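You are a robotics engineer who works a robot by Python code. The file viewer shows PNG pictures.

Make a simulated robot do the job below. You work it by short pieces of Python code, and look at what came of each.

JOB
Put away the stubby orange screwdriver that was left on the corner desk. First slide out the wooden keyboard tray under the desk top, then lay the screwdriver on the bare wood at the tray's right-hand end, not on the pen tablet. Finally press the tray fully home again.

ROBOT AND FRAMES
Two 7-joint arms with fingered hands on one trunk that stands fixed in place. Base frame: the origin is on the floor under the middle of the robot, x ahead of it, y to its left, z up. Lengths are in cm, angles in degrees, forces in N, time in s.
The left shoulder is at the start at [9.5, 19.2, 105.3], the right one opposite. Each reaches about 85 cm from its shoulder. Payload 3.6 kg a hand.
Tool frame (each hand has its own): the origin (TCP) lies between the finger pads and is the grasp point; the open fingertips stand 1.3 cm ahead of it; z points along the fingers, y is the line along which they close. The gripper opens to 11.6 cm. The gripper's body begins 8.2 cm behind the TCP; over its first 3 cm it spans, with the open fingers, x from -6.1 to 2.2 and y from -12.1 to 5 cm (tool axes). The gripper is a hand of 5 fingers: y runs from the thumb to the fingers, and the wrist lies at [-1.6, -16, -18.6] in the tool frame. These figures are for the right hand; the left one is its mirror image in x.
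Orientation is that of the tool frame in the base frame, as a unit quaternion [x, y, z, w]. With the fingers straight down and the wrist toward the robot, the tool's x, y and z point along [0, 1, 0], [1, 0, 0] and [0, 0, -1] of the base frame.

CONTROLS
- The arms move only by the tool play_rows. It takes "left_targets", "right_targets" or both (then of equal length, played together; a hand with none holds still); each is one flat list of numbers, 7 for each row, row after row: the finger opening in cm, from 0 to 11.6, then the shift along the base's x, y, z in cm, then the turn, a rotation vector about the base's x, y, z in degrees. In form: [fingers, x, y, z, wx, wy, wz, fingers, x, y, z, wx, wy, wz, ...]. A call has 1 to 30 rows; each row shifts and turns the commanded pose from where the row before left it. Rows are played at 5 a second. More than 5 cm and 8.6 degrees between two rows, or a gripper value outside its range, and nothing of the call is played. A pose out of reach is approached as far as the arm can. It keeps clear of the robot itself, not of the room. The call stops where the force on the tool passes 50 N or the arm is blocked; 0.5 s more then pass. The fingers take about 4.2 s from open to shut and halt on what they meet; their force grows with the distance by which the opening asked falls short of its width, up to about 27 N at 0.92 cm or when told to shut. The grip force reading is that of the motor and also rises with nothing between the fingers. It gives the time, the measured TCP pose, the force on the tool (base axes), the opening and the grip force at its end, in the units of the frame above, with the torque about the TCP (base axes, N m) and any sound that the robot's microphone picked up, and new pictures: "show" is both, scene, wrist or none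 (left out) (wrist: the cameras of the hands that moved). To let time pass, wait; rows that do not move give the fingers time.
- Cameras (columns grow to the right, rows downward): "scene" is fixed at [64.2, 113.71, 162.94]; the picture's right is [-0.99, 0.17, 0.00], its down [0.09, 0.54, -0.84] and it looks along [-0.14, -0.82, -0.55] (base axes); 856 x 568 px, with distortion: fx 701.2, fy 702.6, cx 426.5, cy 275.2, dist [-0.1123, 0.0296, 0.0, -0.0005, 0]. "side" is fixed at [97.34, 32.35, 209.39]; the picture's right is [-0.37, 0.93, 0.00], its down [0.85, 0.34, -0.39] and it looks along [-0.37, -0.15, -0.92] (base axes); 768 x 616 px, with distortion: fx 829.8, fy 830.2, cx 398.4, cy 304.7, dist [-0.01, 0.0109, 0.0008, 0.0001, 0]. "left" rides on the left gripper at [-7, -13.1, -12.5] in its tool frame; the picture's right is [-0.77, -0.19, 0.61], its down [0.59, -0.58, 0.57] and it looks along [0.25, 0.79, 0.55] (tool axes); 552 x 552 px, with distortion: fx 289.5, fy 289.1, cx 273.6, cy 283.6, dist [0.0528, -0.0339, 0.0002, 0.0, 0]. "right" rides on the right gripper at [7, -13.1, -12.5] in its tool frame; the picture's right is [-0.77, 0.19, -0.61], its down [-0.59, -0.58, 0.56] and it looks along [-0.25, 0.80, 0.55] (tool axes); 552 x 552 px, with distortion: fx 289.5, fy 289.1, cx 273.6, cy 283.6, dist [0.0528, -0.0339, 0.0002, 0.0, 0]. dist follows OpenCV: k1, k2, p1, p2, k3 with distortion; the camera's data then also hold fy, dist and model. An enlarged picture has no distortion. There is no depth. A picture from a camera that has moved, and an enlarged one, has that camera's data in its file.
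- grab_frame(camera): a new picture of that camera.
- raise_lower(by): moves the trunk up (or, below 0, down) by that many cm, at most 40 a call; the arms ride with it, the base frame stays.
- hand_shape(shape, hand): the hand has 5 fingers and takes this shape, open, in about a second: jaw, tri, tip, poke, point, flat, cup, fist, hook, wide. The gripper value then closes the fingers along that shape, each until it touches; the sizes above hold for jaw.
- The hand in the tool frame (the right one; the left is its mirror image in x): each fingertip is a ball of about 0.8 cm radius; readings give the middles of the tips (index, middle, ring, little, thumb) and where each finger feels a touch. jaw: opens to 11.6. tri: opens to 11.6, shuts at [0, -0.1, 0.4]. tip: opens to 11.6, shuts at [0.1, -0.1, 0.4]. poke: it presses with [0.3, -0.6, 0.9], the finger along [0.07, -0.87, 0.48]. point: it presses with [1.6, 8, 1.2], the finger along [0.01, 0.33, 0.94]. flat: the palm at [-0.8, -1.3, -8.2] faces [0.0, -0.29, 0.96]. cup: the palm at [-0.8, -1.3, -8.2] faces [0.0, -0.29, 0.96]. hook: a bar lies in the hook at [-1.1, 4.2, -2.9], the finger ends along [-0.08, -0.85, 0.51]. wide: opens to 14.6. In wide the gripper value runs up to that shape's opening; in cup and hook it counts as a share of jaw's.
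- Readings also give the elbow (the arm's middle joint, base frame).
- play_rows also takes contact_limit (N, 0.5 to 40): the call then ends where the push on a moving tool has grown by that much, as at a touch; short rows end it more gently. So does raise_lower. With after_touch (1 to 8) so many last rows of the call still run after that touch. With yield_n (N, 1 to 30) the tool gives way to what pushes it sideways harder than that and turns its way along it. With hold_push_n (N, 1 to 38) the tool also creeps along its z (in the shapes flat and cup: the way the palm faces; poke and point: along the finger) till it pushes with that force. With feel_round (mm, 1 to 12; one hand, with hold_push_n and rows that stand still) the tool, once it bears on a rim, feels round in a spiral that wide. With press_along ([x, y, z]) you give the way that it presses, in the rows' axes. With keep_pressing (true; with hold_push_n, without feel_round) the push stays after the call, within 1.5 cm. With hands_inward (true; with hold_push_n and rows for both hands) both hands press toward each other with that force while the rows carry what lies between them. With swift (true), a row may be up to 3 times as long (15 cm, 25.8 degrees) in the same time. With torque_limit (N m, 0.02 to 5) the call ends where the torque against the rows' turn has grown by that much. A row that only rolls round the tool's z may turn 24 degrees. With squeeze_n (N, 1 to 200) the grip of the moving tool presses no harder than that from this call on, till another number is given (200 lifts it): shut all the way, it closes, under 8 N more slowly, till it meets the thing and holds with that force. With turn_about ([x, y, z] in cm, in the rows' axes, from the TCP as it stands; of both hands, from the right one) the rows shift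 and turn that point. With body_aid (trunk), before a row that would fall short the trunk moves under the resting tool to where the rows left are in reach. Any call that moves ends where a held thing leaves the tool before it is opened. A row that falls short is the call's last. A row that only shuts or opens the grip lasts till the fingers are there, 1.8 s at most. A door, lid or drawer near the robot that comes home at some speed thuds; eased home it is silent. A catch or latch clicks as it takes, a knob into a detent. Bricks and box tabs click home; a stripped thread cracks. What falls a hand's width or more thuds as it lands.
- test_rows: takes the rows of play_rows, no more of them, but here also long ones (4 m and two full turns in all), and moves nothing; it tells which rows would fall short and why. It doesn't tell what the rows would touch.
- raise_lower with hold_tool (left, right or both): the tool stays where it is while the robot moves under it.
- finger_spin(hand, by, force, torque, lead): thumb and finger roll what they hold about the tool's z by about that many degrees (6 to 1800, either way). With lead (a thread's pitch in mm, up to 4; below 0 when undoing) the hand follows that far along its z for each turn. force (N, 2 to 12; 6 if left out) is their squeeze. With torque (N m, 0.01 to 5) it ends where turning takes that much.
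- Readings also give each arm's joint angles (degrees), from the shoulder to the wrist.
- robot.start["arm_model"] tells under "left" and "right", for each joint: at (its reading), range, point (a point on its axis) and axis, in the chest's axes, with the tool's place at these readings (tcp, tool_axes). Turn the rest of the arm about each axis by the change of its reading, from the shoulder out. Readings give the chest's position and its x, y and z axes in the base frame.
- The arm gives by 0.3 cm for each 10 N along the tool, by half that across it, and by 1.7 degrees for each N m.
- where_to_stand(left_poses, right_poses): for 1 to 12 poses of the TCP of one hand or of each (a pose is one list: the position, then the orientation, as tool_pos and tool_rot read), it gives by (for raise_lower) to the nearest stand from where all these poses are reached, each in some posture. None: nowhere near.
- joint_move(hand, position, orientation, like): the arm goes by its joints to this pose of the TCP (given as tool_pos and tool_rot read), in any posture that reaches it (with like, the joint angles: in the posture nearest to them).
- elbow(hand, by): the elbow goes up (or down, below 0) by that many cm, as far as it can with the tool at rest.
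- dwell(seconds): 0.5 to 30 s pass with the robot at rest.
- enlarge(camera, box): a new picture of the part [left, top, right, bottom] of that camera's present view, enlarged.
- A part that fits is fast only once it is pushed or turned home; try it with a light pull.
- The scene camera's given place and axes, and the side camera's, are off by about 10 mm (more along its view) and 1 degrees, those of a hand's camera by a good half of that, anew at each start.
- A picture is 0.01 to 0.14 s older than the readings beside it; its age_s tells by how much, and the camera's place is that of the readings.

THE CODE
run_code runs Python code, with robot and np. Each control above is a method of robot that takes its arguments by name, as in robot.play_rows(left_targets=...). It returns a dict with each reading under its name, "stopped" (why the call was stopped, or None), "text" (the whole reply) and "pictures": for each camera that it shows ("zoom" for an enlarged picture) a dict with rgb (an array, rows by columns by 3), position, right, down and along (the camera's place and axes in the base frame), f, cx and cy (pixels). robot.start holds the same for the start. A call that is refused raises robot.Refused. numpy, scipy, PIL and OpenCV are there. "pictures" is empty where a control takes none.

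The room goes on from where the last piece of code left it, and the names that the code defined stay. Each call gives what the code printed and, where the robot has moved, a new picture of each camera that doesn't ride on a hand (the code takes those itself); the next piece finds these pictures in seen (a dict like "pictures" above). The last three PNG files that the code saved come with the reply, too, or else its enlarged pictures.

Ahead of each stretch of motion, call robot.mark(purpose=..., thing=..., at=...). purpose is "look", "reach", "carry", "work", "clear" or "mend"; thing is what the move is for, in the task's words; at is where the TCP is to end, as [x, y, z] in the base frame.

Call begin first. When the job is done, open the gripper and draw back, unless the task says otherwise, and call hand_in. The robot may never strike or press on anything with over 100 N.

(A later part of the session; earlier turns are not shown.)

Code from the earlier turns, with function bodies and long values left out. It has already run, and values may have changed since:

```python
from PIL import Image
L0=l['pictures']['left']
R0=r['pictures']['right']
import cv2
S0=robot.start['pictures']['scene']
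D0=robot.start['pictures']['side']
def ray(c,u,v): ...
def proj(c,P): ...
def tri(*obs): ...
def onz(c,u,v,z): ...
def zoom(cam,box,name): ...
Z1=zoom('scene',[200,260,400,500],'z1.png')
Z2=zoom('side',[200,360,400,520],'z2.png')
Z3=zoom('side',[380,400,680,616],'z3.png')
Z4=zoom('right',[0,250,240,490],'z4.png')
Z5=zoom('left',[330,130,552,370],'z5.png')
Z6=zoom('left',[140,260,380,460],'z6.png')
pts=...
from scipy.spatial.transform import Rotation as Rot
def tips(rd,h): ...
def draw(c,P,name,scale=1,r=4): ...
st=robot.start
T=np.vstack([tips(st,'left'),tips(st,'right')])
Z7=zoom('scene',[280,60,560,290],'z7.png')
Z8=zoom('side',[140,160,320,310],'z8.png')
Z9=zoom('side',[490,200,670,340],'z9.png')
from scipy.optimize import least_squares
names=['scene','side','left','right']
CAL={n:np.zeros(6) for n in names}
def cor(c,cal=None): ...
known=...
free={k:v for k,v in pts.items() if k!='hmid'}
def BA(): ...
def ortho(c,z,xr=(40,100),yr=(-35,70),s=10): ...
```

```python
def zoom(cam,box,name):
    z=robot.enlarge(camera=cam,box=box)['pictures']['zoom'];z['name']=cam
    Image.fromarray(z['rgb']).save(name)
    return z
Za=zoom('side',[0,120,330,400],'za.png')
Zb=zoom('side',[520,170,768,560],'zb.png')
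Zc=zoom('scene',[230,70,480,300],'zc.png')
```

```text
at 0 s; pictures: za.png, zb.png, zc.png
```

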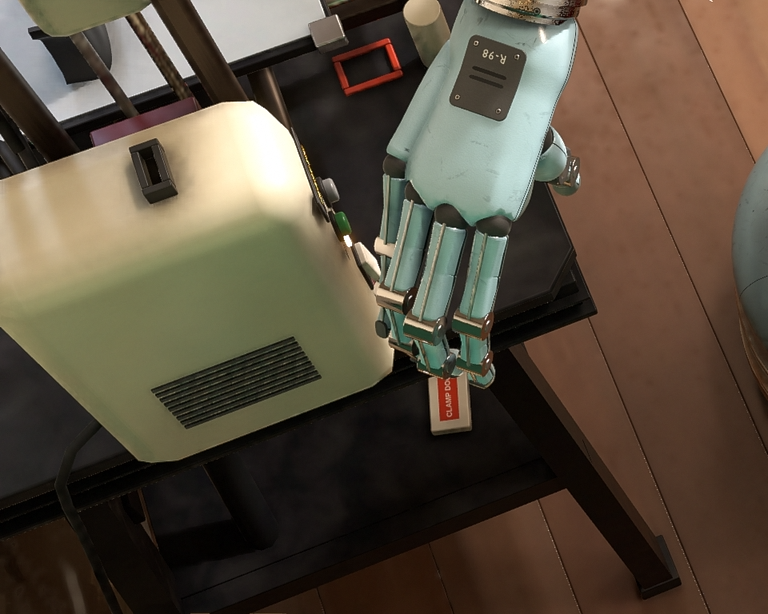

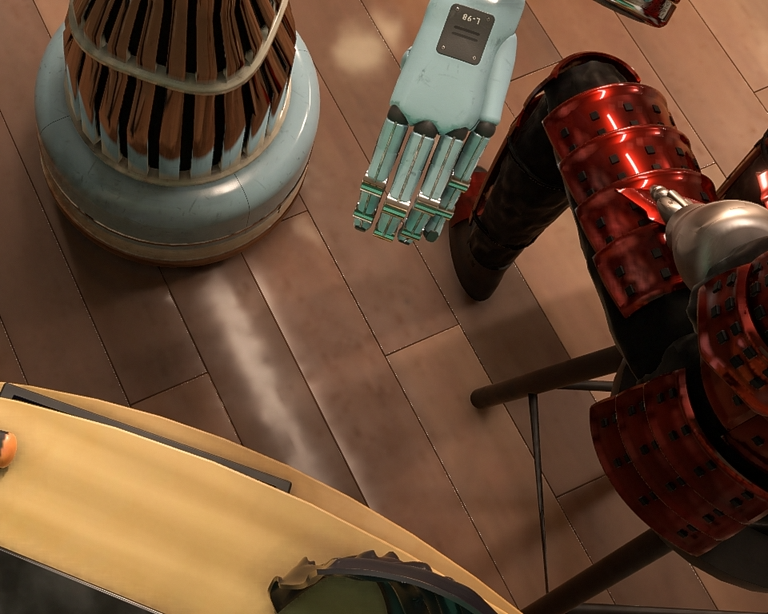

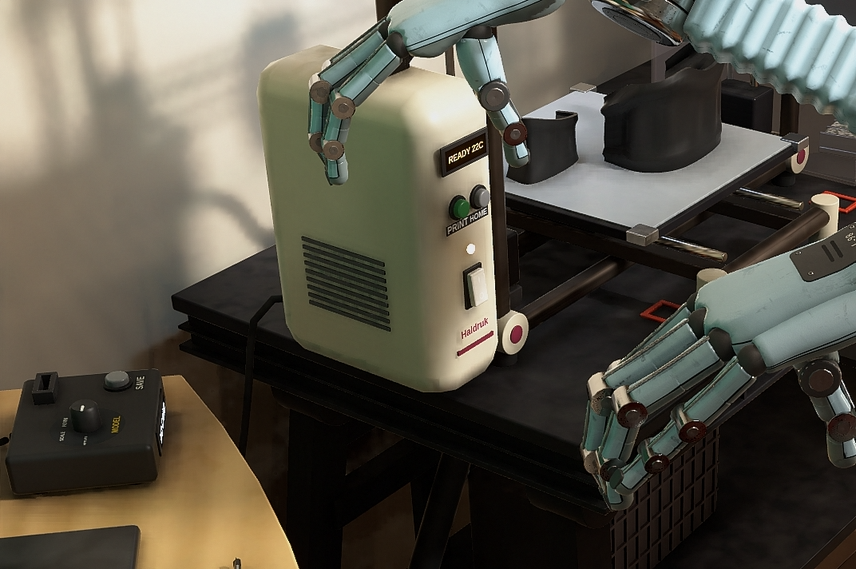

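```python
def T3(*o): return tri(*[(cor(c),u,v) for c,u,v in o])
def OZ(c,u,v,z): return onz(cor(c),u,v,z)
print('green btn',T3((Za,342,222),(Zc,460,208),(R0,670/2,1050/2)))
print('vent tr',T3((Za,295,338),(Zc,385,263)))
print('vent br',T3((Za,321,376),(Zc,390,331)))
print('vent bl',T3((Za,186,428),(Zc,309,301)))
print('clip',T3((Za,326,30),(Zc,642,232)))
print('post',T3((Za,422,12),(Zc,711,274)))
print('red',T3((Za,346,93),(Zc,662,322)))
print('slot',T3((Za,152,160),(R0,950/2,950/2)))
print('table foot',OZ(Za,680,585,0),OZ(Z1,735,555,0))
print('desk corner',T3((D0,58,400),(Zc,182,376)))
print('save',T3((D0,83,438),(Zc,117,378)))
for z in (70,75,80): print(z,OZ(Za,573,255,z),OZ(Za,550,300,z),OZ(Za,596,314,z),OZ(Z1,732,45,z))
print('stool foot',OZ(Zb,478,398,1),OZ(L0,742/2,1045/2,1))
for z in (50,60,70,80,90): print(z,OZ(Zb,592,410,z),OZ(Zb,545,125,z),OZ(Zb,618,190,z),OZ(Zb,700,550,z),'L',OZ(L0,288/2,1045/2,z))
print('shadow tip',T3((Z2,220,342),(Z4,353,158)))
```

```text
green btn (array([ 55.04, -23.65, 102.27]), [0.17, 0.23, 0.15])
vent tr (array([ 61.99, -25.08,  96.82]), [0.01, 0.01])
vent br (array([ 61.96, -25.28,  90.02]), [0.1, 0.1])
vent bl (array([ 69.12, -32.19,  90.18]), [0.07, 0.07])
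clip (array([ 36.49, -38.13,  92.01]), [0.12, 0.12])
post (array([ 30.54, -33.63,  89.1 ]), [0.03, 0.03])
red (array([ 34.45, -40.94,  80.07]), [0.64, 0.64])
slot (array([ 59.79, -30.63, 113.31]), [0.13, 0.13])
table foot [ 43.87 -15.08   0.  ] [ 43.53 -14.29   0.  ]
desk corner (array([ 81.7 , -32.24,  83.32]), [0.05, 0.05])
save (array([ 86.11, -22.96,  88.7 ]), [0.1, 0.1])
70 [ 37.73 -20.18  70.  ] [ 42.4  -20.13  70.  ] [ 42.15 -15.89  70.  ] [ 42.57 -21.34  70.  ]
75 [ 39.85 -18.3   75.  ] [ 44.35 -18.26  75.  ] [ 44.11 -14.17  75.  ] [ 43.76 -14.04  75.  ]
80 [ 41.97 -16.43  80.  ] [ 46.3  -16.38  80.  ] [ 46.08 -12.45  80.  ] [44.94 -6.75 80.  ]
stool foot [23.82 62.29  1.  ] [58.53 74.68  1.  ]
50 [37.22 68.84 50.  ] [ 0.55 53.18 50.  ] [ 6.44 64.75 50.  ] [49.2  84.98 50.  ] L [ 72.07 132.58  50.  ]
60 [40.96 66.54 60.  ] [ 6.59 51.86 60.  ] [12.11 62.71 60.  ] [52.19 81.67 60.  ] L [ 66.64 118.45  60.  ]
70 [44.7  64.24 70.  ] [12.63 50.55 70.  ] [17.78 60.67 70.  ] [55.18 78.36 70.  ] L [ 61.2  104.32  70.  ]
80 [48.44 61.95 80.  ] [18.67 49.23 80.  ] [23.45 58.62 80.  ] [58.17 75.05 80.  ] L [55.77 90.19 80.  ]
90 [52.18 59.65 90.  ] [24.71 47.91 90.  ] [29.13 56.58 90.  ] [61.16 71.74 90.  ] L [50.34 76.06 90.  ]
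shadow tip (array([77.15,  0.63, 83.85]), [0.04, 0.04])
at 0 s; pictures: none, as the robot has not moved
```

```python
AM=st['arm_model']['left']
def fk(q,rd=st):
    R=np.eye(3);t=np.zeros(3);P=[]
    for i in range(7):
        p=np.array(AM['point'][i]);a=np.array(AM['axis'][i]);a=a/np.linalg.norm(a)
        P.append(R@p+t)
        Ri=Rot.from_rotvec(a*np.radians(q[i]-AM['at'][i])).as_matrix()
        t=t+R@(p-Ri@p);R=R@Ri
    C=np.array(rd['chest axes']).T;c=np.array(rd['chest position'])
    return C@(R@np.array(AM['tcp'])+t)+c,Rot.from_matrix(C@R@np.array(AM['tool_axes']).T),np.array(P)@C.T+c
q0=np.array(st['left_joint angles']);print(fk(q0)[0],fk(q0)[1].as_quat(),fk(q0)[2].round(1))
RG=np.array(AM['range'])
def ik(q,p,R,rd=st):
    q=np.array(q,float);qi=q.copy()
    def f(x):
        a,b,_=fk(x,rd)
        return np.concatenate([a-p,np.degrees((b*R.inv()).as_rotvec())*.5,(x-qi)*.005])
    s=least_squares(f,np.clip(q,RG[:,0]+.1,RG[:,1]-.1),bounds=(RG[:,0],RG[:,1]))
    return s.x,np.linalg.norm(s.fun[:6])
def sim(poses,q,rd=st,every=3):
    for i,(p,R) in enumerate(poses):
        q,e=ik(q,p,R,rd)
        if i%every==0 or i==len(poses)-1:
            P=fk(q,rd)[2];print(i,np.round(p,1),'q',q.round(0),'elb',P[3].round(0),'wr',P[5].round(0),'e',round(e,2))
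    return q
def rows_of(poses,p0,R0_,grips):
    out=[];p=np.array(p0,float);R=R0_
    if np.isscalar(grips): grips=[grips]*len(poses)
    for (pp,RR),g in zip(poses,grips):
        out+=[float(g)]+[float(v) for v in pp-p]+[float(v) for v in np.degrees((RR*R.inv()).as_rotvec())];p=np.array(pp,float);R=RR
    return out
def chk(rows):
    a=np.array(rows).reshape(-1,7);print(len(a),'rows max',np.linalg.norm(a[:,1:4],axis=1).max().round(2),np.linalg.norm(a[:,4:],axis=1).max().round(2))
def ease(n,ramp=.2):
    t=(np.arange(n)+.5)/n;v=np.minimum(1,np.minimum(t,1-t)/ramp);return np.cumsum(v)/v.sum()
Rdown=Rot.from_matrix(np.array([[0,1,0],[1,0,0],[0,0,-1]]).T)
Rup=Rot.from_matrix(np.array([[0,-1,0],[0,0,-1],[1,0,0]]).T)
def Rz(a): return Rot.from_euler('z',a,degrees=True)
def Ry(a): return Rot.from_euler('y',a,degrees=True)
W=np.array([1.6,-16,-18.6])
p0=np.array(st['left_tool_pos']);Rs=Rot.from_quat(st['left_tool_rot'])
def wpath(pa,Ra,pb,Rb,n,long=False,ramp=.2):
    rv=(Rb*Ra.inv()).as_rotvec()
    if long: a=np.linalg.norm(rv);rv=rv/a*(a-2*np.pi)
    wa=pa+Ra.apply(W);wb=pb+Rb.apply(W);o=[]
    for s in ease(n,ramp):
        R=Rot.from_rotvec(rv*s)*Ra;o.append((wa+(wb-wa)*s-R.apply(W),R))
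    return o
for lg in (False,True):
    Rb=Rup
    ps=wpath(p0,Rs,np.array([58,41,72.]),Rb,28,lg);rows=rows_of(ps,p0,Rs,6);chk(rows);print(np.round(rows[70:77],1))
    q=sim(ps,q0,every=5)
    ps2=[(np.array([x,41,72.]),Rb) for x in (62,67,62,57,52,47,42,37)]
    sim(ps2,q,every=1)
    print(robot.test_rows(left_targets=rows_of(ps+[ps2[1],ps2[-1]],p0,Rs,6))['text'])
```

```text
[ 45.00127878  34.54047052 111.32980555] [ 7.06934930e-01  7.07278553e-01 -8.84973015e-05 -2.13916238e-04] [[  8.4  12.5 105.1]
 [  9.6  19.2 105.2]
 [ 11.1  28.4 105.2]
 [ 16.4  49.7 107.7]
 [ 21.2  47.  115.6]
 [ 29.   36.1 130. ]
 [ 33.1  36.1 126.3]]
28 rows max 2.02 8.02
[ 6.   0.7  0.2 -1.6 -5.7  0.   5.7]
0 [ 45.1  34.5 111.3] q [  33.   89.   38.  119.   88. -101.   35.] elb [ 16.  50. 108.] wr [ 29.  36. 130.] e 0.0
5 [ 47.1  34.3 106. ] q [  27.   80.   38.  124.   79. -101.   58.] elb [ 17.  50. 102.] wr [ 30.  37. 124.] e 0.0
10 [50.6 35.  97.9] q [ 20.  65.  34. 129.  63. -99.  92.] elb [16. 48. 93.] wr [ 33.  37. 115.] e 0.0
15 [53.9 36.7 89.4] q [ 17.  47.  29. 127.  47. -96. 119.] elb [15. 42. 85.] wr [ 35.  38. 105.] e 0.0
20 [56.5 39.1 80.3] q [ 17.  29.  29. 119.  34. -90. 142.] elb [15. 35. 78.] wr [37. 39. 96.] e 0.0
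25 [57.9 40.9 72.7] q [ 19.  16.  33. 109.  27. -83. 158.] elb [16. 29. 76.] wr [39. 39. 89.] e 0.0
27 [58. 41. 72.] q [ 20.  15.  33. 108.  26. -82. 159.] elb [16. 28. 76.] wr [39. 39. 88.] e 0.0
0 [62. 41. 72.] q [ 25.  17.  32. 100.  24. -79. 159.] elb [19. 28. 77.] wr [43. 39. 88.] e 0.0
1 [67. 41. 72.] q [ 33.  19.  30.  89.  22. -75. 159.] elb [23. 29. 79.] wr [48. 39. 88.] e 0.0
2 [62. 41. 72.] q [ 25.  17.  32. 100.  24. -79. 159.] elb [19. 28. 77.] wr [43. 39. 88.] e 0.0
3 [57. 41. 72.] q [ 18.  15.  34. 109.  27. -82. 159.] elb [15. 28. 76.] wr [38. 39. 88.] e 0.0
4 [52. 41. 72.] q [ 11.  12.  36. 118.  30. -84. 158.] elb [11. 27. 75.] wr [33. 39. 88.] e 0.0
5 [47. 41. 72.] q [  4.  10.  39. 125.  35. -85. 156.] elb [ 6. 26. 75.] wr [28. 39. 88.] e 0.0
6 [42. 41. 72.] q [ -4.   7.  42. 131.  40. -85. 154.] elb [ 2. 25. 75.] wr [23. 39. 88.] e 0.0
7 [37. 41. 72.] q [-12.   4.  46. 135.  46. -84. 150.] elb [-3. 24. 76.] wr [18. 39. 88.] e 0.0
every row is in reach
left fingertips at the last pose, as now bent (base frame): [[37.5, 41.9, 65.4], [37.5, 40.0, 65.4], [37.0, 38.2, 65.4], [35.0, 36.6, 65.4], [37.4, 41.0, 78.7]]
28 rows max 2.02 8.03
[ 6.   0.5  0.5 -1.8  5.7 -0.  -5.7]
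0 [ 45.   34.5 111.2] q [  33.   89.   38.  119.   88. -101.   34.] elb [ 16.  50. 108.] wr [ 29.  36. 130.] e 0.0
5 [ 46.1  35.9 105. ] q [ 26.  81.  38. 124.  81. -98.   7.] elb [ 16.  50. 102.] wr [ 30.  37. 124.] e 0.0
10 [48.5 38.3 95.8] q [ 13.  72.  34. 128.  72. -87. -36.] elb [13. 49. 97.] wr [ 33.  37. 115.] e 0.0
15 [51.7 40.2 87.2] q [  4.  70.  22. 126.  62. -71. -78.] elb [10. 49. 95.] wr [ 35.  38. 105.] e 0.0
20 [55.2 41.1 79. ] q [   3.   73.    3.  118.   52.  -54. -114.] elb [10. 49. 96.] wr [37. 39. 96.] e 0.0
25 [57.8 41.  72.6] q [  10.   73.  -14.  108.   44.  -43. -141.] elb [12. 49. 95.] wr [39. 39. 89.] e 0.0
27 [58. 41. 72.] q [  10.   73.  -15.  107.   43.  -42. -143.] elb [13. 49. 95.] wr [39. 39. 88.] e 0.0
0 [62. 41. 72.] q [  20.   69.  -20.  100.   46.  -44. -148.] elb [16. 47. 93.] wr [43. 39. 88.] e 0.0
1 [67. 41. 72.] q [  30.   64.  -24.   89.   49.  -45. -155.] elb [20. 45. 92.] wr [48. 39. 88.] e 0.0
2 [62. 41. 72.] q [  19.   69.  -19.   99.   46.  -44. -149.] elb [16. 47. 93.] wr [43. 39. 88.] e 0.0
3 [57. 41. 72.] q [   7.   72.  -12.  109.   42.  -43. -144.] elb [12. 49. 94.] wr [38. 39. 88.] e 0.0
4 [52. 41. 72.] q [  -6.   73.   -5.  117.   39.  -41. -140.] elb [ 7. 49. 96.] wr [33. 39. 88.] e 0.0
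5 [47. 41. 72.] q [ -20.   71.    4.  123.   35.  -39. -139.] elb [ 2. 49. 97.] wr [28. 39. 88.] e 0.0
6 [42. 41. 72.] q [ -33.   68.   11.  129.   32.  -36. -140.] elb [-2. 48. 98.] wr [23. 39. 88.] e 0.0
7 [37. 41. 72.] q [ -45.   64.   16.  133.   30.  -32. -142.] elb [ -7.  46. 100.] wr [18. 39. 88.] e 0.0
every row is in reach
left fingertips at the last pose, as now bent (base frame): [[37.5, 41.9, 65.4], [37.5, 40.0, 65.4], [37.0, 38.2, 65.4], [35.0, 36.6, 65.4], [37.4, 41.0, 78.7]]
at 0 s; pictures: scene, side
```

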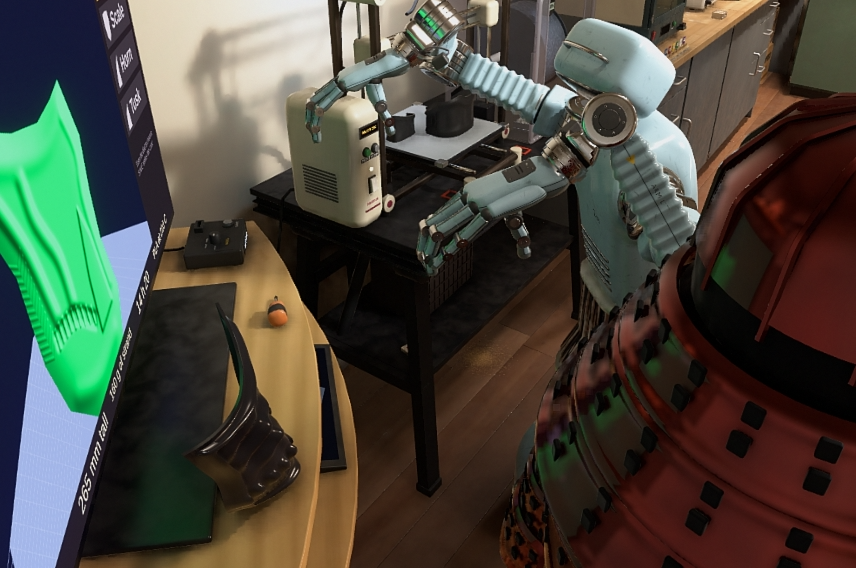

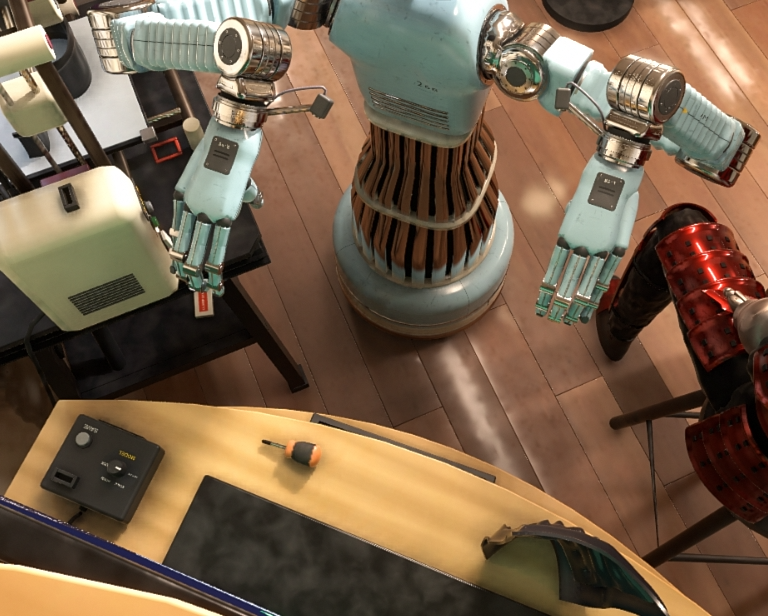

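```python
CUR={'p':p0.copy(),'R':Rs}
def play(poses,grips,**kw):
    global last
    rows=rows_of(poses,CUR['p'],CUR['R'],grips);chk(rows)
    last=robot.play_rows(left_targets=rows,**kw)
    if last['stopped']: CUR['p']=np.array(last['left_tool_pos']);CUR['R']=Rot.from_quat(last['left_tool_rot'])
    else: CUR['p']=np.array(poses[-1][0],float);CUR['R']=poses[-1][1]
    for k,v in last['pictures'].items(): v['name']=k
    print(last['text']);return last
tgt=np.array([60,42,72.])
robot.mark(purpose='reach',thing='wooden keyboard tray',at=list(tgt))
ps=wpath(p0,Rs,tgt,Rup,28,False)
r=play(ps,list(np.maximum(6.5,11.6-0.5*np.arange(1,29))),show='wrist')
L1=r['pictures']['left'];Image.fromarray(L1['rgb']).resize((1104,1104),Image.LANCZOS).save('l1.png')
```

```text
28 rows max 2.06 8.02
t: 6.1
left_tool_pos: [59.96, 41.9, 71.98]
left_tool_rot: [0.501, -0.499, 0.5, -0.5]
left_force: [-0.8, 0.4, 0.3]
left_wrist_torque: [-0.02, -0.02, -0.04]
left_grip_width: 6.53
left_gripper_force: 0.1
left_shape: jaw
left_fingertips: [[-0.85, 4.02, 0.52], [1.02, 3.97, 0.47], [2.66, 4.16, -0.1], [4.41, 4.4, -1.64], [0.03, -4.18, 0.48]]
left_joint angles: [23.6, 15.2, 35.2, 102.6, 25.0, -81.2, 156.4]
left_elbow: [17.93, 27.88, 76.56]
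right_tool_pos: [58.63, -6.34, 114.18]
right_tool_rot: [0.707, 0.707, 0.0, 0.0]
right_force: [0.1, 0.0, 0.4]
right_wrist_torque: [-0.03, -0.01, 0.0]
right_grip_width: 11.57
right_gripper_force: 0.1
right_shape: jaw
right_fingertips: [[0.88, 6.61, 0.54], [-1.0, 6.56, 0.51], [-2.86, 6.58, -0.05], [-4.38, 6.61, -1.99], [0.06, -6.64, 0.45]]
right_joint angles: [112.7, 56.7, -48.7, 102.7, -110.8, 102.1, -115.4]
right_elbow: [36.48, -32.34, 118.63]
left joints allow a turn about the tool's z of: [80.0, -90.0]
trunk travel left (down, up): [-24.9, 51.4]
chest position: [6.53, 0.03, 105.48]
chest axes: [[0.9767, 0.0, -0.2148], [0.0, 1.0, -0.0001], [0.2148, 0.0001, 0.9767]]
at 6 s; pictures: scene, side, l1.png
```

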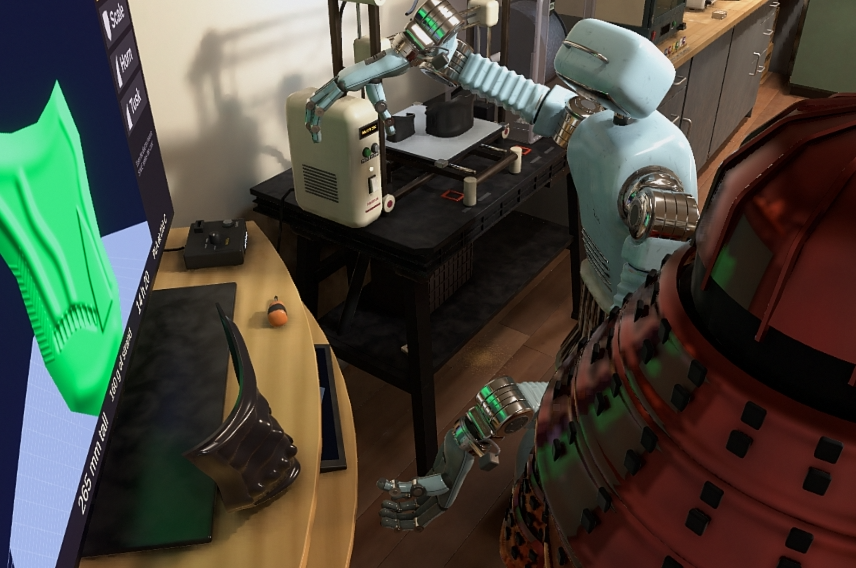

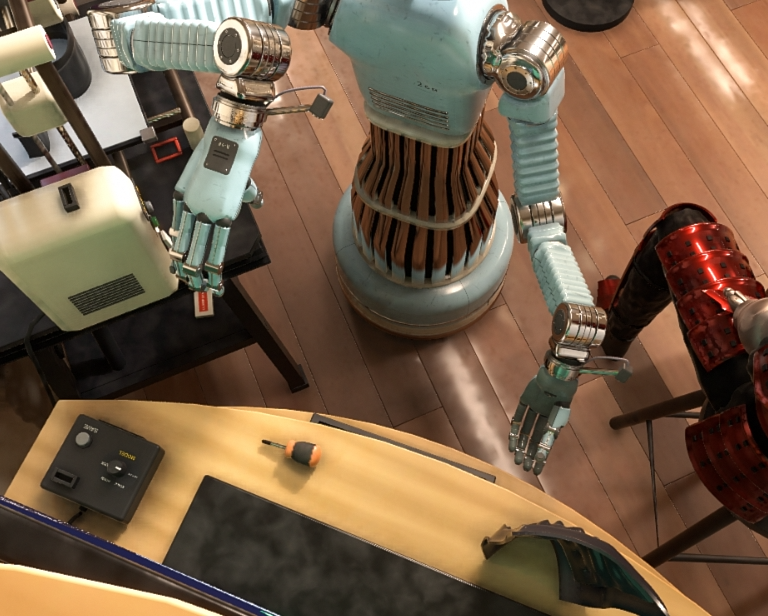

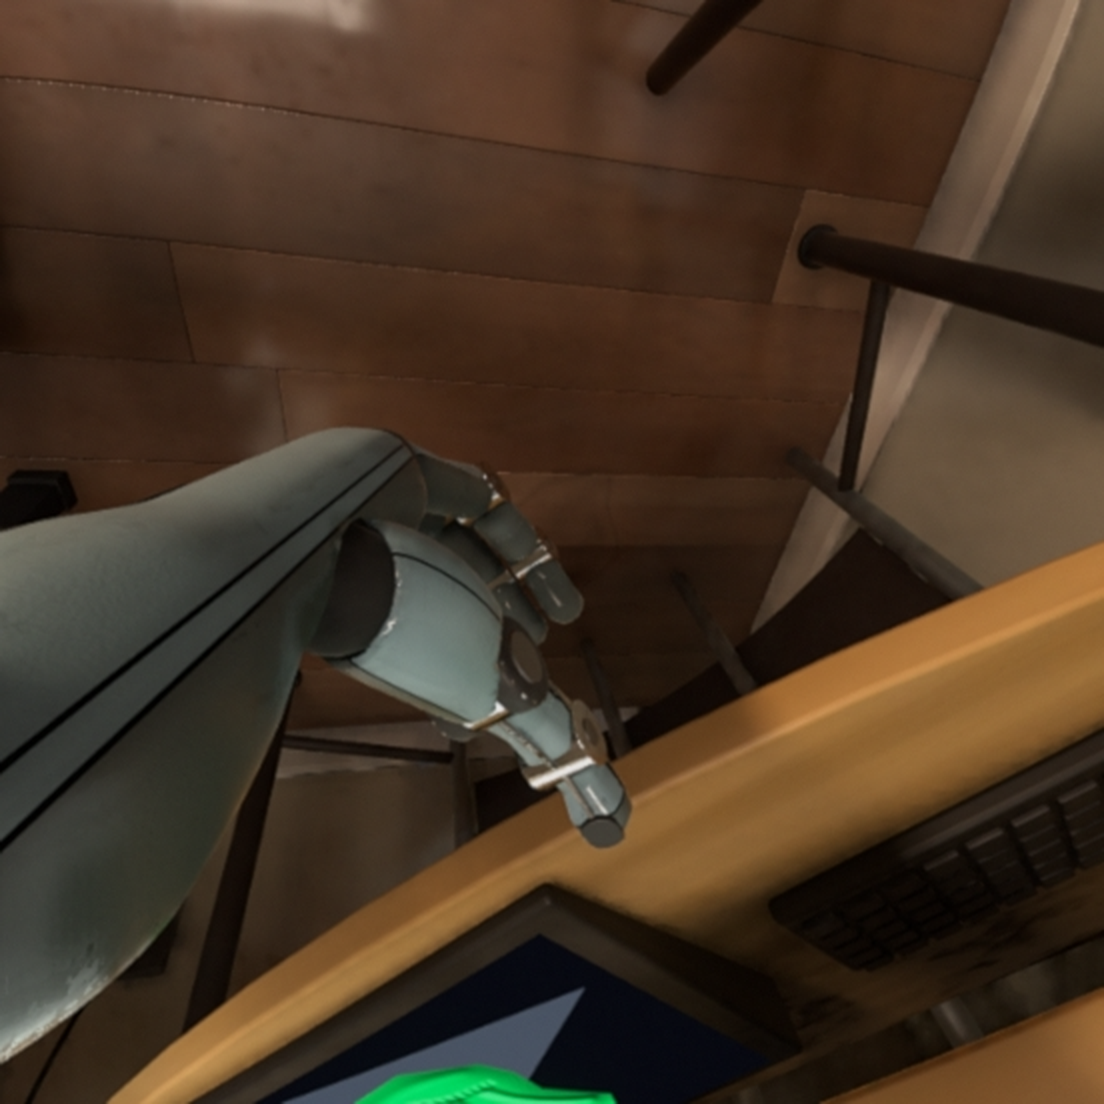

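```python
Zd=zoom('scene',[300,430,470,550],'zd.png');Ze=zoom('side',[460,400,580,520],'ze.png')
TL=tips(last,'left')
draw(cor(Zd),TL,'zd.png');draw(cor(Ze),TL,'ze.png')
free['tabL'].append((L1,548/2-.25,897/2-.25))
free['scrL']=[(L1,540/2-.25,934/2-.25),(Z5,104,496),(Z1,523,467)]
free['tri']=[(L1,584/2-.25,988/2-.25),(Z5,91,450)]
BA()
for z in (72,72.5,73,73.5):
    print(z,'top',OZ(L1,700/2,773/2,z),OZ(L1,900/2,677/2,z),OZ(L1,1100/2,600/2,z),'tab foot',OZ(L1,546/2,882/2,z),'kb',OZ(L1,770/2,900/2,z))
for z in (70.5,71,71.5):
    print(z,'bot',OZ(L1,700/2,716/2,z),OZ(L1,900/2,622/2,z),OZ(L1,1100/2,544/2,z))
Image.fromarray(np.vstack([ortho(c,73,(60,72),(28,52),32) for c in (Zd,Ze,L1)])).save('o1.png')
```

```text
scene [-0.03  0.27  0.77 -0.45 -0.66  0.32]
side [-0.38 -0.85  0.02 -0.15  0.13  0.18]
left [-0.61 -0.41 -0.48  0.03  0.09 -0.08]
right [ 0.16 -0.09 -0.51 -0.    0.21  0.39]
tip [76.05  1.16 85.12] [0.12 0.12 0.17]
mat [83.86 -4.36 85.44] [0.13 0.14 0.19]
tabR [66.8   4.73 74.78] [0.13 0.13 0.2 ]
tabL [65.63 36.39 75.13] [0.13 0.08 0.15]
scrR [67.8   6.21 75.23] [0.13 0.12 0.2 ]
scrL [66.75 35.07 75.56] [0.15 0.09 0.16]
tri [70.96 33.88 76.27] [0.2  0.1  0.17]
cost 15.264431910562708 2.0004343557233866
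72 top [69.15 42.7  72.  ] [70.45 51.32 72.  ] [72.83 58.84 72.  ] tab foot [70.3  33.43 72.  ] kb [83.69 39.3  72.  ]
72.5 top [68.31 42.94 72.5 ] [69.56 51.23 72.5 ] [71.85 58.46 72.5 ] tab foot [69.41 34.01 72.5 ] kb [82.3  39.66 72.5 ]
73 top [67.46 43.17 73.  ] [68.66 51.13 73.  ] [70.86 58.09 73.  ] tab foot [68.53 34.59 73.  ] kb [80.91 40.02 73.  ]
73.5 top [66.62 43.4  73.5 ] [67.77 51.04 73.5 ] [69.88 57.71 73.5 ] tab foot [67.64 35.18 73.5 ] kb [79.52 40.38 73.5 ]
70.5 bot [68.   44.07 70.5 ] [69.62 52.66 70.5 ] [72.07 60.3  70.5 ]
71 bot [67.28 44.23 71.  ] [68.85 52.53 71.  ] [71.21 59.91 71.  ]
71.5 bot [66.56 44.39 71.5 ] [68.08 52.4  71.5 ] [70.35 59.52 71.5 ]
at 6 s; pictures: zd.png, ze.png, o1.png
```

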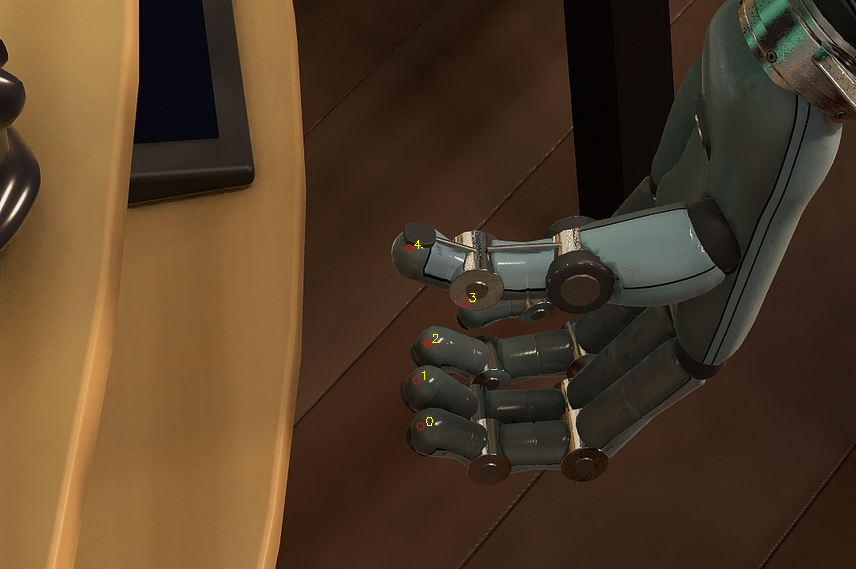

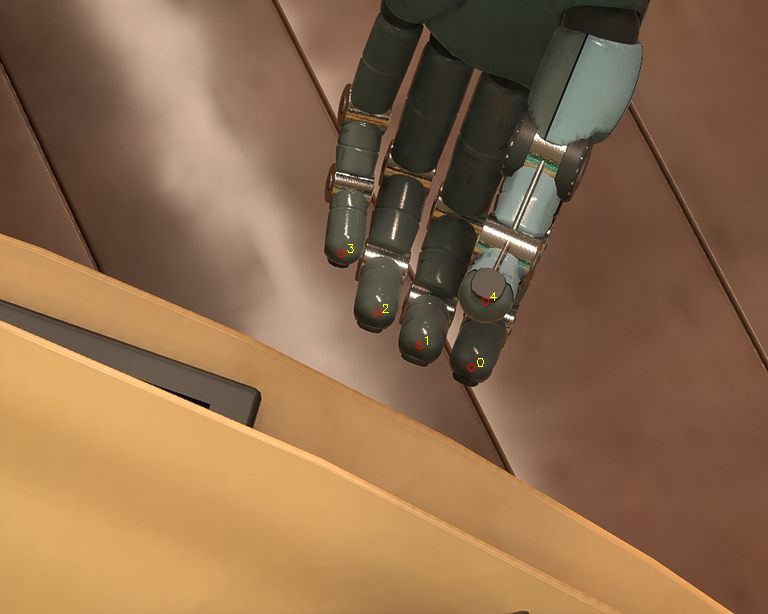

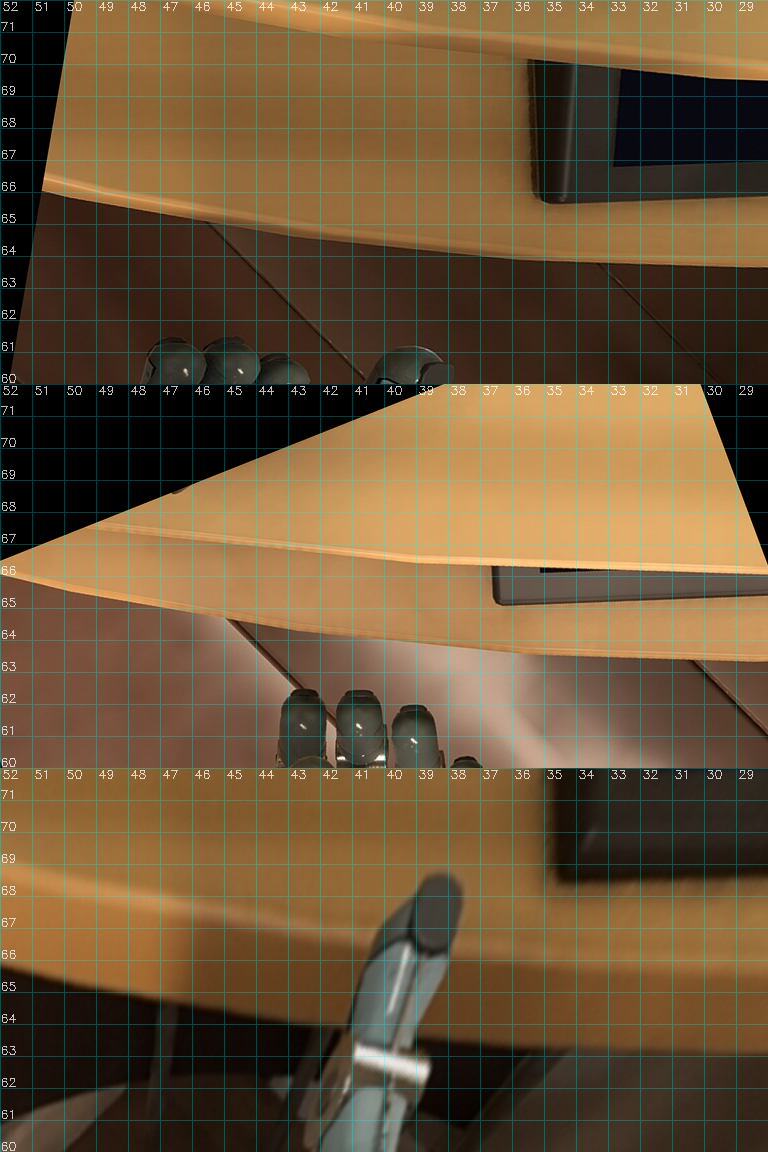

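```python
known+=[(Zd,416,255,TL[4],3),(Zd,430,432,TL[0],3),(Zd,425,389,TL[1],3),(Zd,437,349,TL[2],3),
(Ze,486,297,TL[4],3),(Ze,474,359,TL[0],3),(Ze,422,339,TL[1],3),(Ze,376,306,TL[2],3)]
BA()
print(proj(cor(L1),TL)*2,proj(L1,TL)*2)
for z in (74,74.5,75):
    print(z,'top',OZ(L1,700/2,773/2,z),OZ(L1,900/2,677/2,z),'tab foot',OZ(L1,546/2,882/2,z),OZ(Zd,253,185,z),'kb',OZ(L1,770/2,900/2,z))
for z in (72,72.5,73):
    print(z,'bot',OZ(L1,700/2,716/2,z),OZ(L1,900/2,622/2,z))
Image.fromarray(np.vstack([ortho(c,74.5,(60,72),(28,52),32) for c in (Zd,Ze,L1)])).save('o1.png')
```

```text
scene [ 0.06  0.32  0.81 -0.42 -0.71  0.33]
side [ 0.06 -0.93  0.1  -0.19 -0.11  0.26]
left [-0.7  -0.44 -0.51  0.03  0.23 -0.09]
right [ 0.21 -0.06 -0.47 -0.02  0.26  0.31]
tip [76.08  1.04 85.1 ] [0.08 0.09 0.14]
mat [83.88 -4.49 85.43] [0.1  0.11 0.16]
tabR [66.83  4.57 74.7 ] [0.08 0.09 0.16]
tabL [65.66 36.3  75.06] [0.07 0.06 0.1 ]
scrR [67.84  6.06 75.15] [0.08 0.08 0.16]
scrL [66.76 35.01 75.52] [0.09 0.08 0.11]
tri [70.99 33.82 76.23] [0.16 0.09 0.14]
cost 18.226992511044198 2.3142613258829887
[[558.44312572 602.25137511]
 [521.86919367 629.07161703]
 [481.48514603 641.64586324]
 [422.50979115 643.03645947]
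 [592.77488258 799.86768712]] [[542.99025799 591.3231369 ]
 [505.94836252 618.96485266]
 [464.88500658 631.96169776]
 [404.40314914 633.35374228]
 [571.52130583 790.72218833]]
74 top [65.71 43.63 74.  ] [66.82 50.95 74.  ] tab foot [66.69 35.76 74.  ] [65.7  36.06 74.  ] kb [78.1  40.74 74.  ]
74.5 top [64.87 43.86 74.5 ] [65.93 50.85 74.5 ] tab foot [65.8  36.34 74.5 ] [65.69 36.5  74.5 ] kb [76.71 41.1  74.5 ]
75 top [64.02 44.09 75.  ] [65.04 50.76 75.  ] tab foot [64.91 36.92 75.  ] [65.68 36.94 75.  ] kb [75.31 41.46 75.  ]
72 bot [65.78 44.55 72.  ] [67.25 52.28 72.  ]
72.5 bot [65.06 44.71 72.5 ] [66.47 52.15 72.5 ]
73 bot [64.34 44.87 73.  ] [65.7  52.02 73.  ]
at 6 s; pictures: o1.png
```

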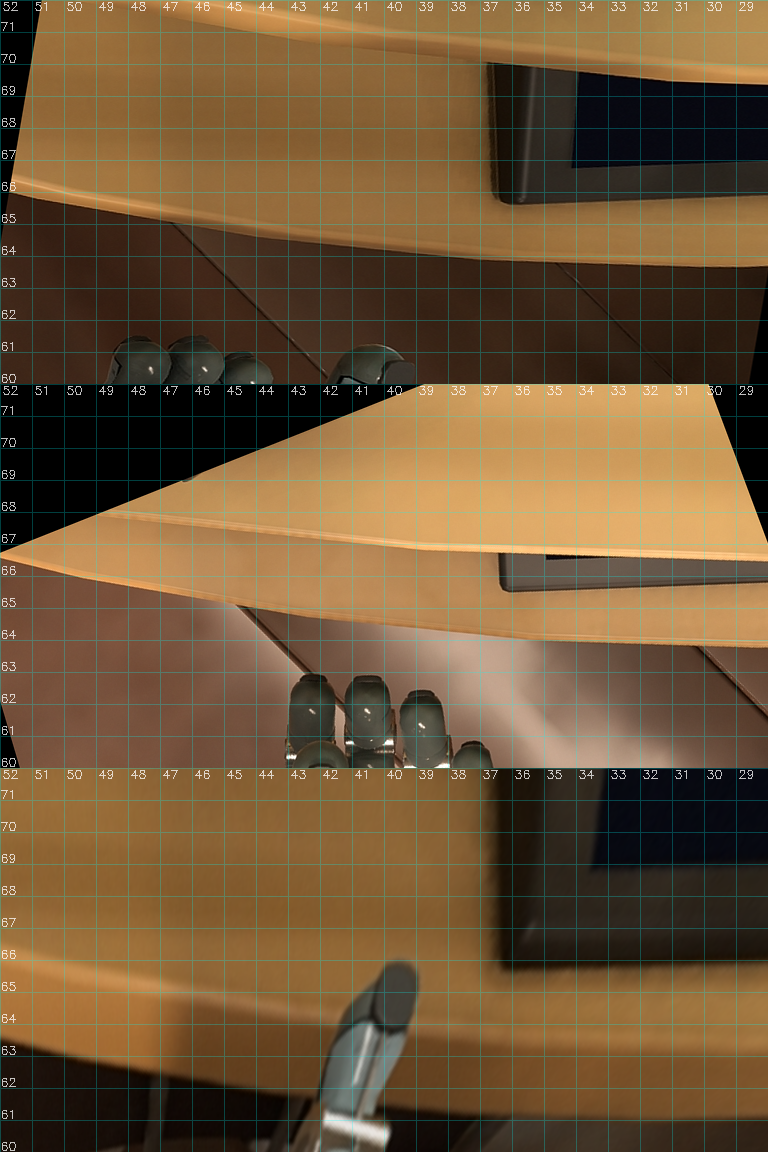

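```python
robot.mark(purpose='reach',thing='wooden keyboard tray',at=[66.6,42,73.55])
ps=[(np.array([x,42,z]),Rup) for x,z in [(60.7,72.5),(62.0,73.15),(63.5,73.5),(65.0,73.55),(66.1,73.55),(66.6,73.55),(66.6,73.55),(66.6,73.55),(66.6,73.55)]]
r=play(ps,[6.1,5.7,5.3,4.9,4.5,4.1,0,0,0],show='wrist')
L2=r['pictures']['left'];Image.fromarray(L2['rgb']).resize((1104,1104),Image.LANCZOS).save('l1.png')
Zd2=zoom('scene',[300,430,470,550],'zd.png')
```

```text
9 rows max 1.54 0.0
t: 9.3
left_tool_pos: [66.73, 41.81, 73.36]
left_tool_rot: [0.502, -0.501, 0.498, -0.499]
left_force: [2.5, 0.3, -0.5]
left_mean force: [1.95, 0.31, -0.34]
left_wrist_torque: [0.07, 0.12, 0.0]
left_grip_width: 1.44
left_gripper_force: 26.7
left_shape: jaw
left_fingertips: [[-0.84, 1.54, 0.39], [0.95, 1.65, 0.42], [2.69, 1.69, -0.08], [4.4, 1.78, -1.6], [-0.02, -1.41, 0.25]]
left_touch: [[-0.79, 1.15, 0.35], [0.87, 1.1, 0.34], [2.73, 1.16, -0.1], [4.46, 1.11, -1.62], [0.04, -0.87, 0.35]]
left_joint angles: [35.5, 16.2, 35.8, 90.2, 19.1, -79.8, 154.6]
left_elbow: [24.43, 27.54, 79.0]
right_tool_pos: [58.62, -6.32, 114.08]
right_tool_rot: [0.707, 0.707, -0.001, -0.001]
right_force: [-0.3, 0.0, 0.1]
right_mean force: [0.21, -0.21, -0.11]
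right_wrist_torque: [0.0, -0.03, -0.01]
right_grip_width: 11.57
right_gripper_force: 0.0
right_shape: jaw
right_fingertips: [[0.88, 6.61, 0.54], [-1.0, 6.56, 0.51], [-2.86, 6.58, -0.05], [-4.38, 6.61, -1.99], [0.06, -6.64, 0.45]]
right_joint angles: [112.7, 56.7, -48.7, 102.7, -110.8, 102.1, -115.4]
right_elbow: [36.48, -32.34, 118.63]
left joints allow a turn about the tool's z of: [80.0, -70.0]
trunk travel left (down, up): [-24.9, 51.4]
chest position: [6.45, 0.03, 105.6]
chest axes: [[0.9764, -0.0004, -0.2158], [0.0003, 1.0, -0.0006], [0.2158, 0.0005, 0.9764]]
at 9 s; pictures: scene, side, l1.png, zd.png
```

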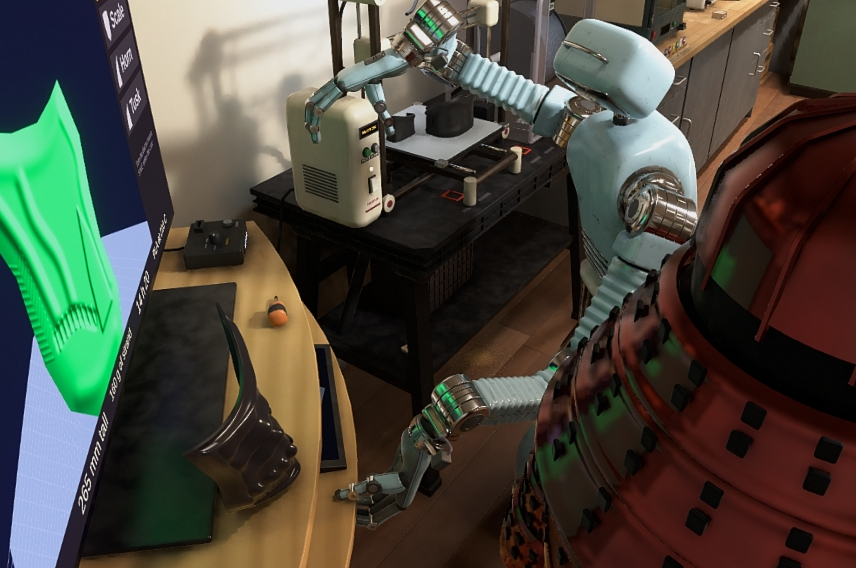

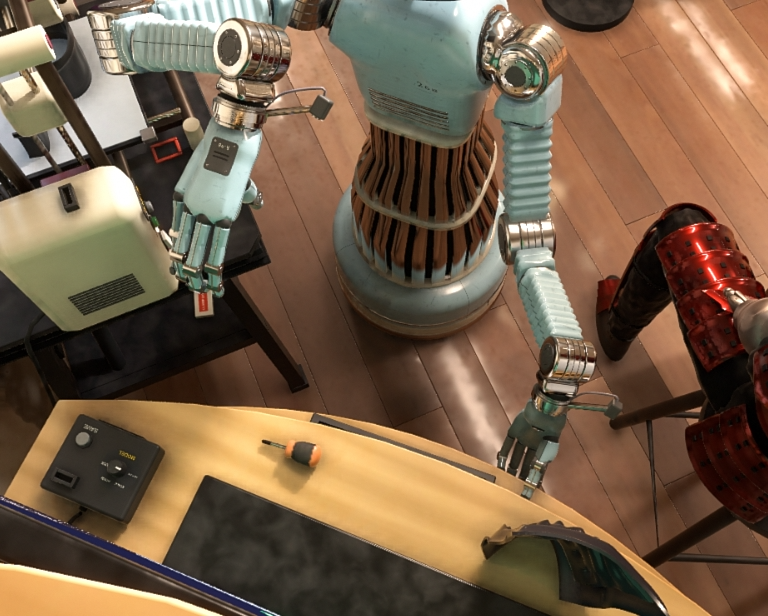

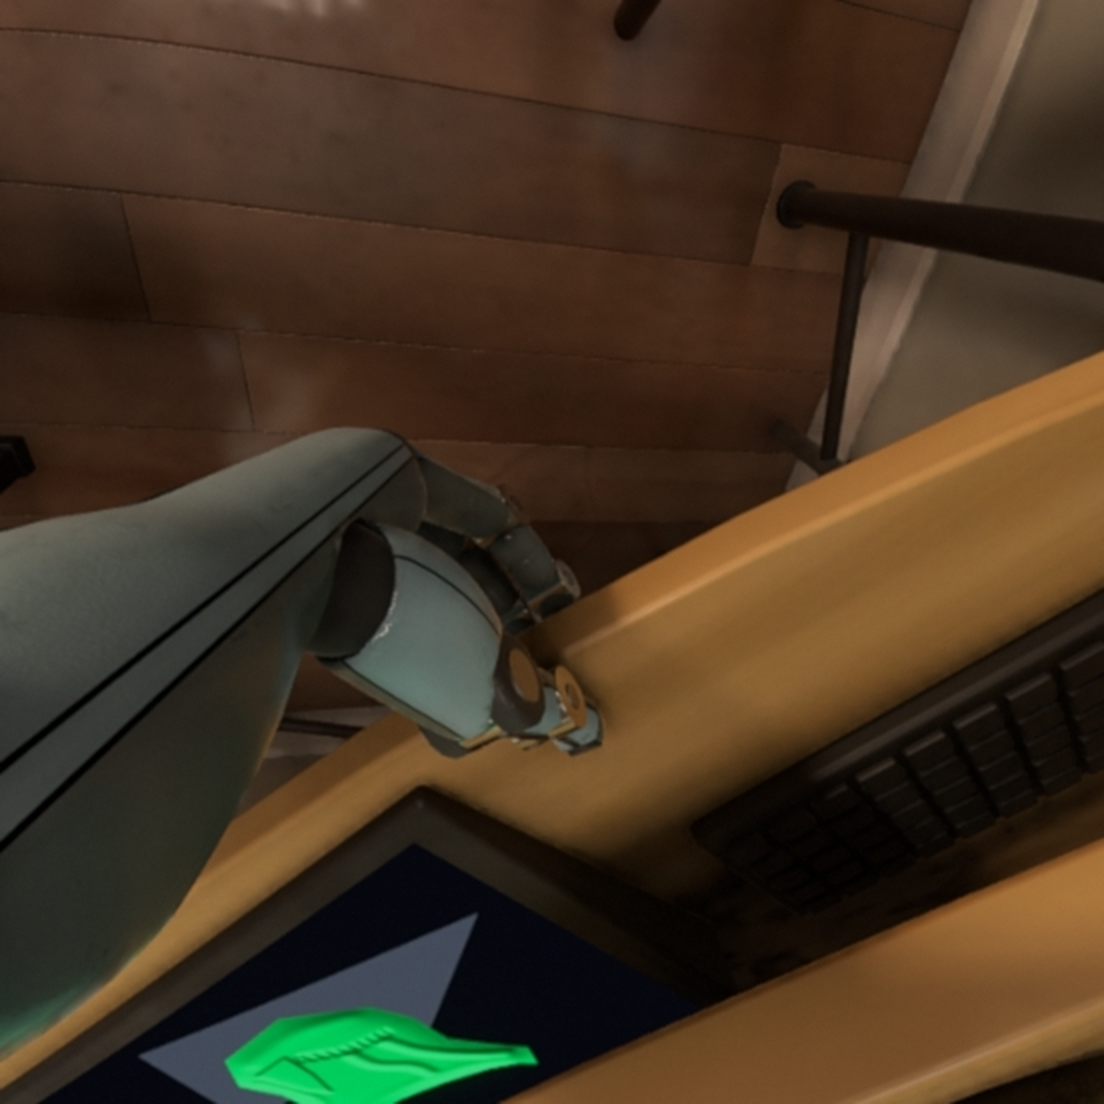

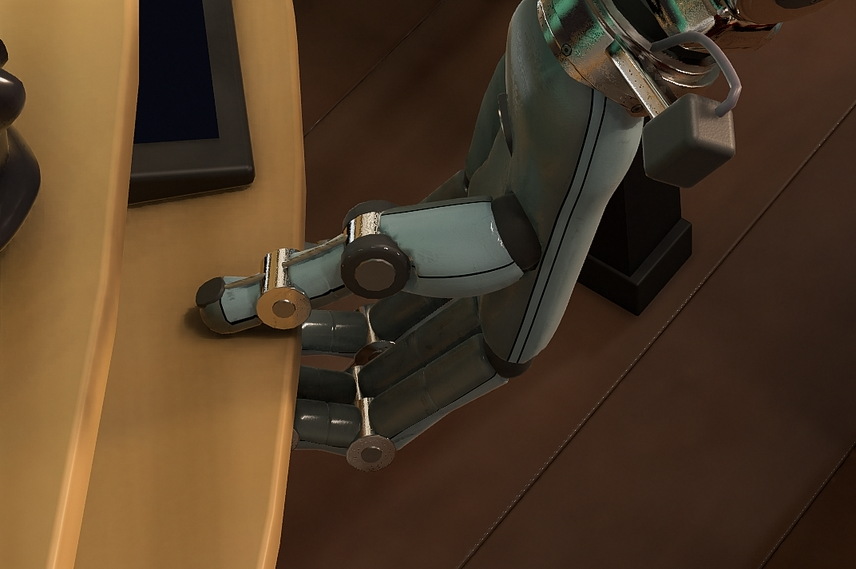

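```python
robot.mark(purpose='work',thing='wooden keyboard tray',at=[46.6,42,73.55])
ps=[(np.array([66.6-d,42,73.55]),Rup) for d in [0.3,0.8]+list(np.arange(2,20.1,1.))]
r=play(ps,0,contact_limit=18,show='wrist')
L3=r['pictures']['left'];Image.fromarray(L3['rgb']).resize((1104,1104),Image.LANCZOS).save('l1.png')
R3=robot.grab_frame(camera='right')['pictures']['right'];R3['name']='right';Image.fromarray(R3['rgb']).resize((1104,1104),Image.LANCZOS).save('r1.png')
```

```text
21 rows max 1.2 0.0
t: 17.8
left_tool_pos: [46.62, 41.71, 73.17]
left_tool_rot: [-0.501, 0.502, -0.498, 0.499]
left_force: [4.4, -2.3, -2.5]
left_wrist_torque: [0.23, 0.08, 0.01]
left_grip_width: 1.34
left_gripper_force: 27.3
left_shape: jaw
left_fingertips: [[-0.9, 1.55, 0.46], [0.95, 1.65, 0.42], [2.73, 1.59, -0.14], [4.27, 1.65, -1.76], [-0.11, -1.48, 0.25]]
left_touch: [[-0.89, 1.12, 0.52], [0.91, 1.19, 0.37], [2.66, 1.11, -0.12], [4.3, 0.99, -1.74], [-0.1, -0.89, 0.3]]
left_joint angles: [8.8, 6.4, 45.9, 125.9, 32.8, -91.7, 150.6]
left_elbow: [9.06, 24.6, 74.15]
right_tool_pos: [58.59, -6.32, 114.06]
right_tool_rot: [0.707, 0.707, -0.001, -0.001]
right_force: [0.1, -0.3, 0.0]
right_wrist_torque: [0.02, -0.02, 0.0]
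right_grip_width: 11.57
right_gripper_force: 0.1
right_shape: jaw
right_fingertips: [[0.88, 6.61, 0.54], [-1.0, 6.56, 0.51], [-2.86, 6.58, -0.05], [-4.38, 6.61, -1.99], [0.06, -6.64, 0.45]]
right_joint angles: [112.6, 56.8, -48.8, 102.9, -110.8, 102.0, -115.3]
right_elbow: [36.48, -32.34, 118.63]
left joints allow a turn about the tool's z of: [50.0, -60.0]
trunk travel left (down, up): [-24.9, 51.4]
chest position: [6.58, 0.13, 105.64]
chest axes: [[0.9766, 0.0, -0.2149], [-0.0001, 1.0, -0.0004], [0.2149, 0.0004, 0.9766]]
at 18 s; pictures: scene, side, l1.png, r1.png
```

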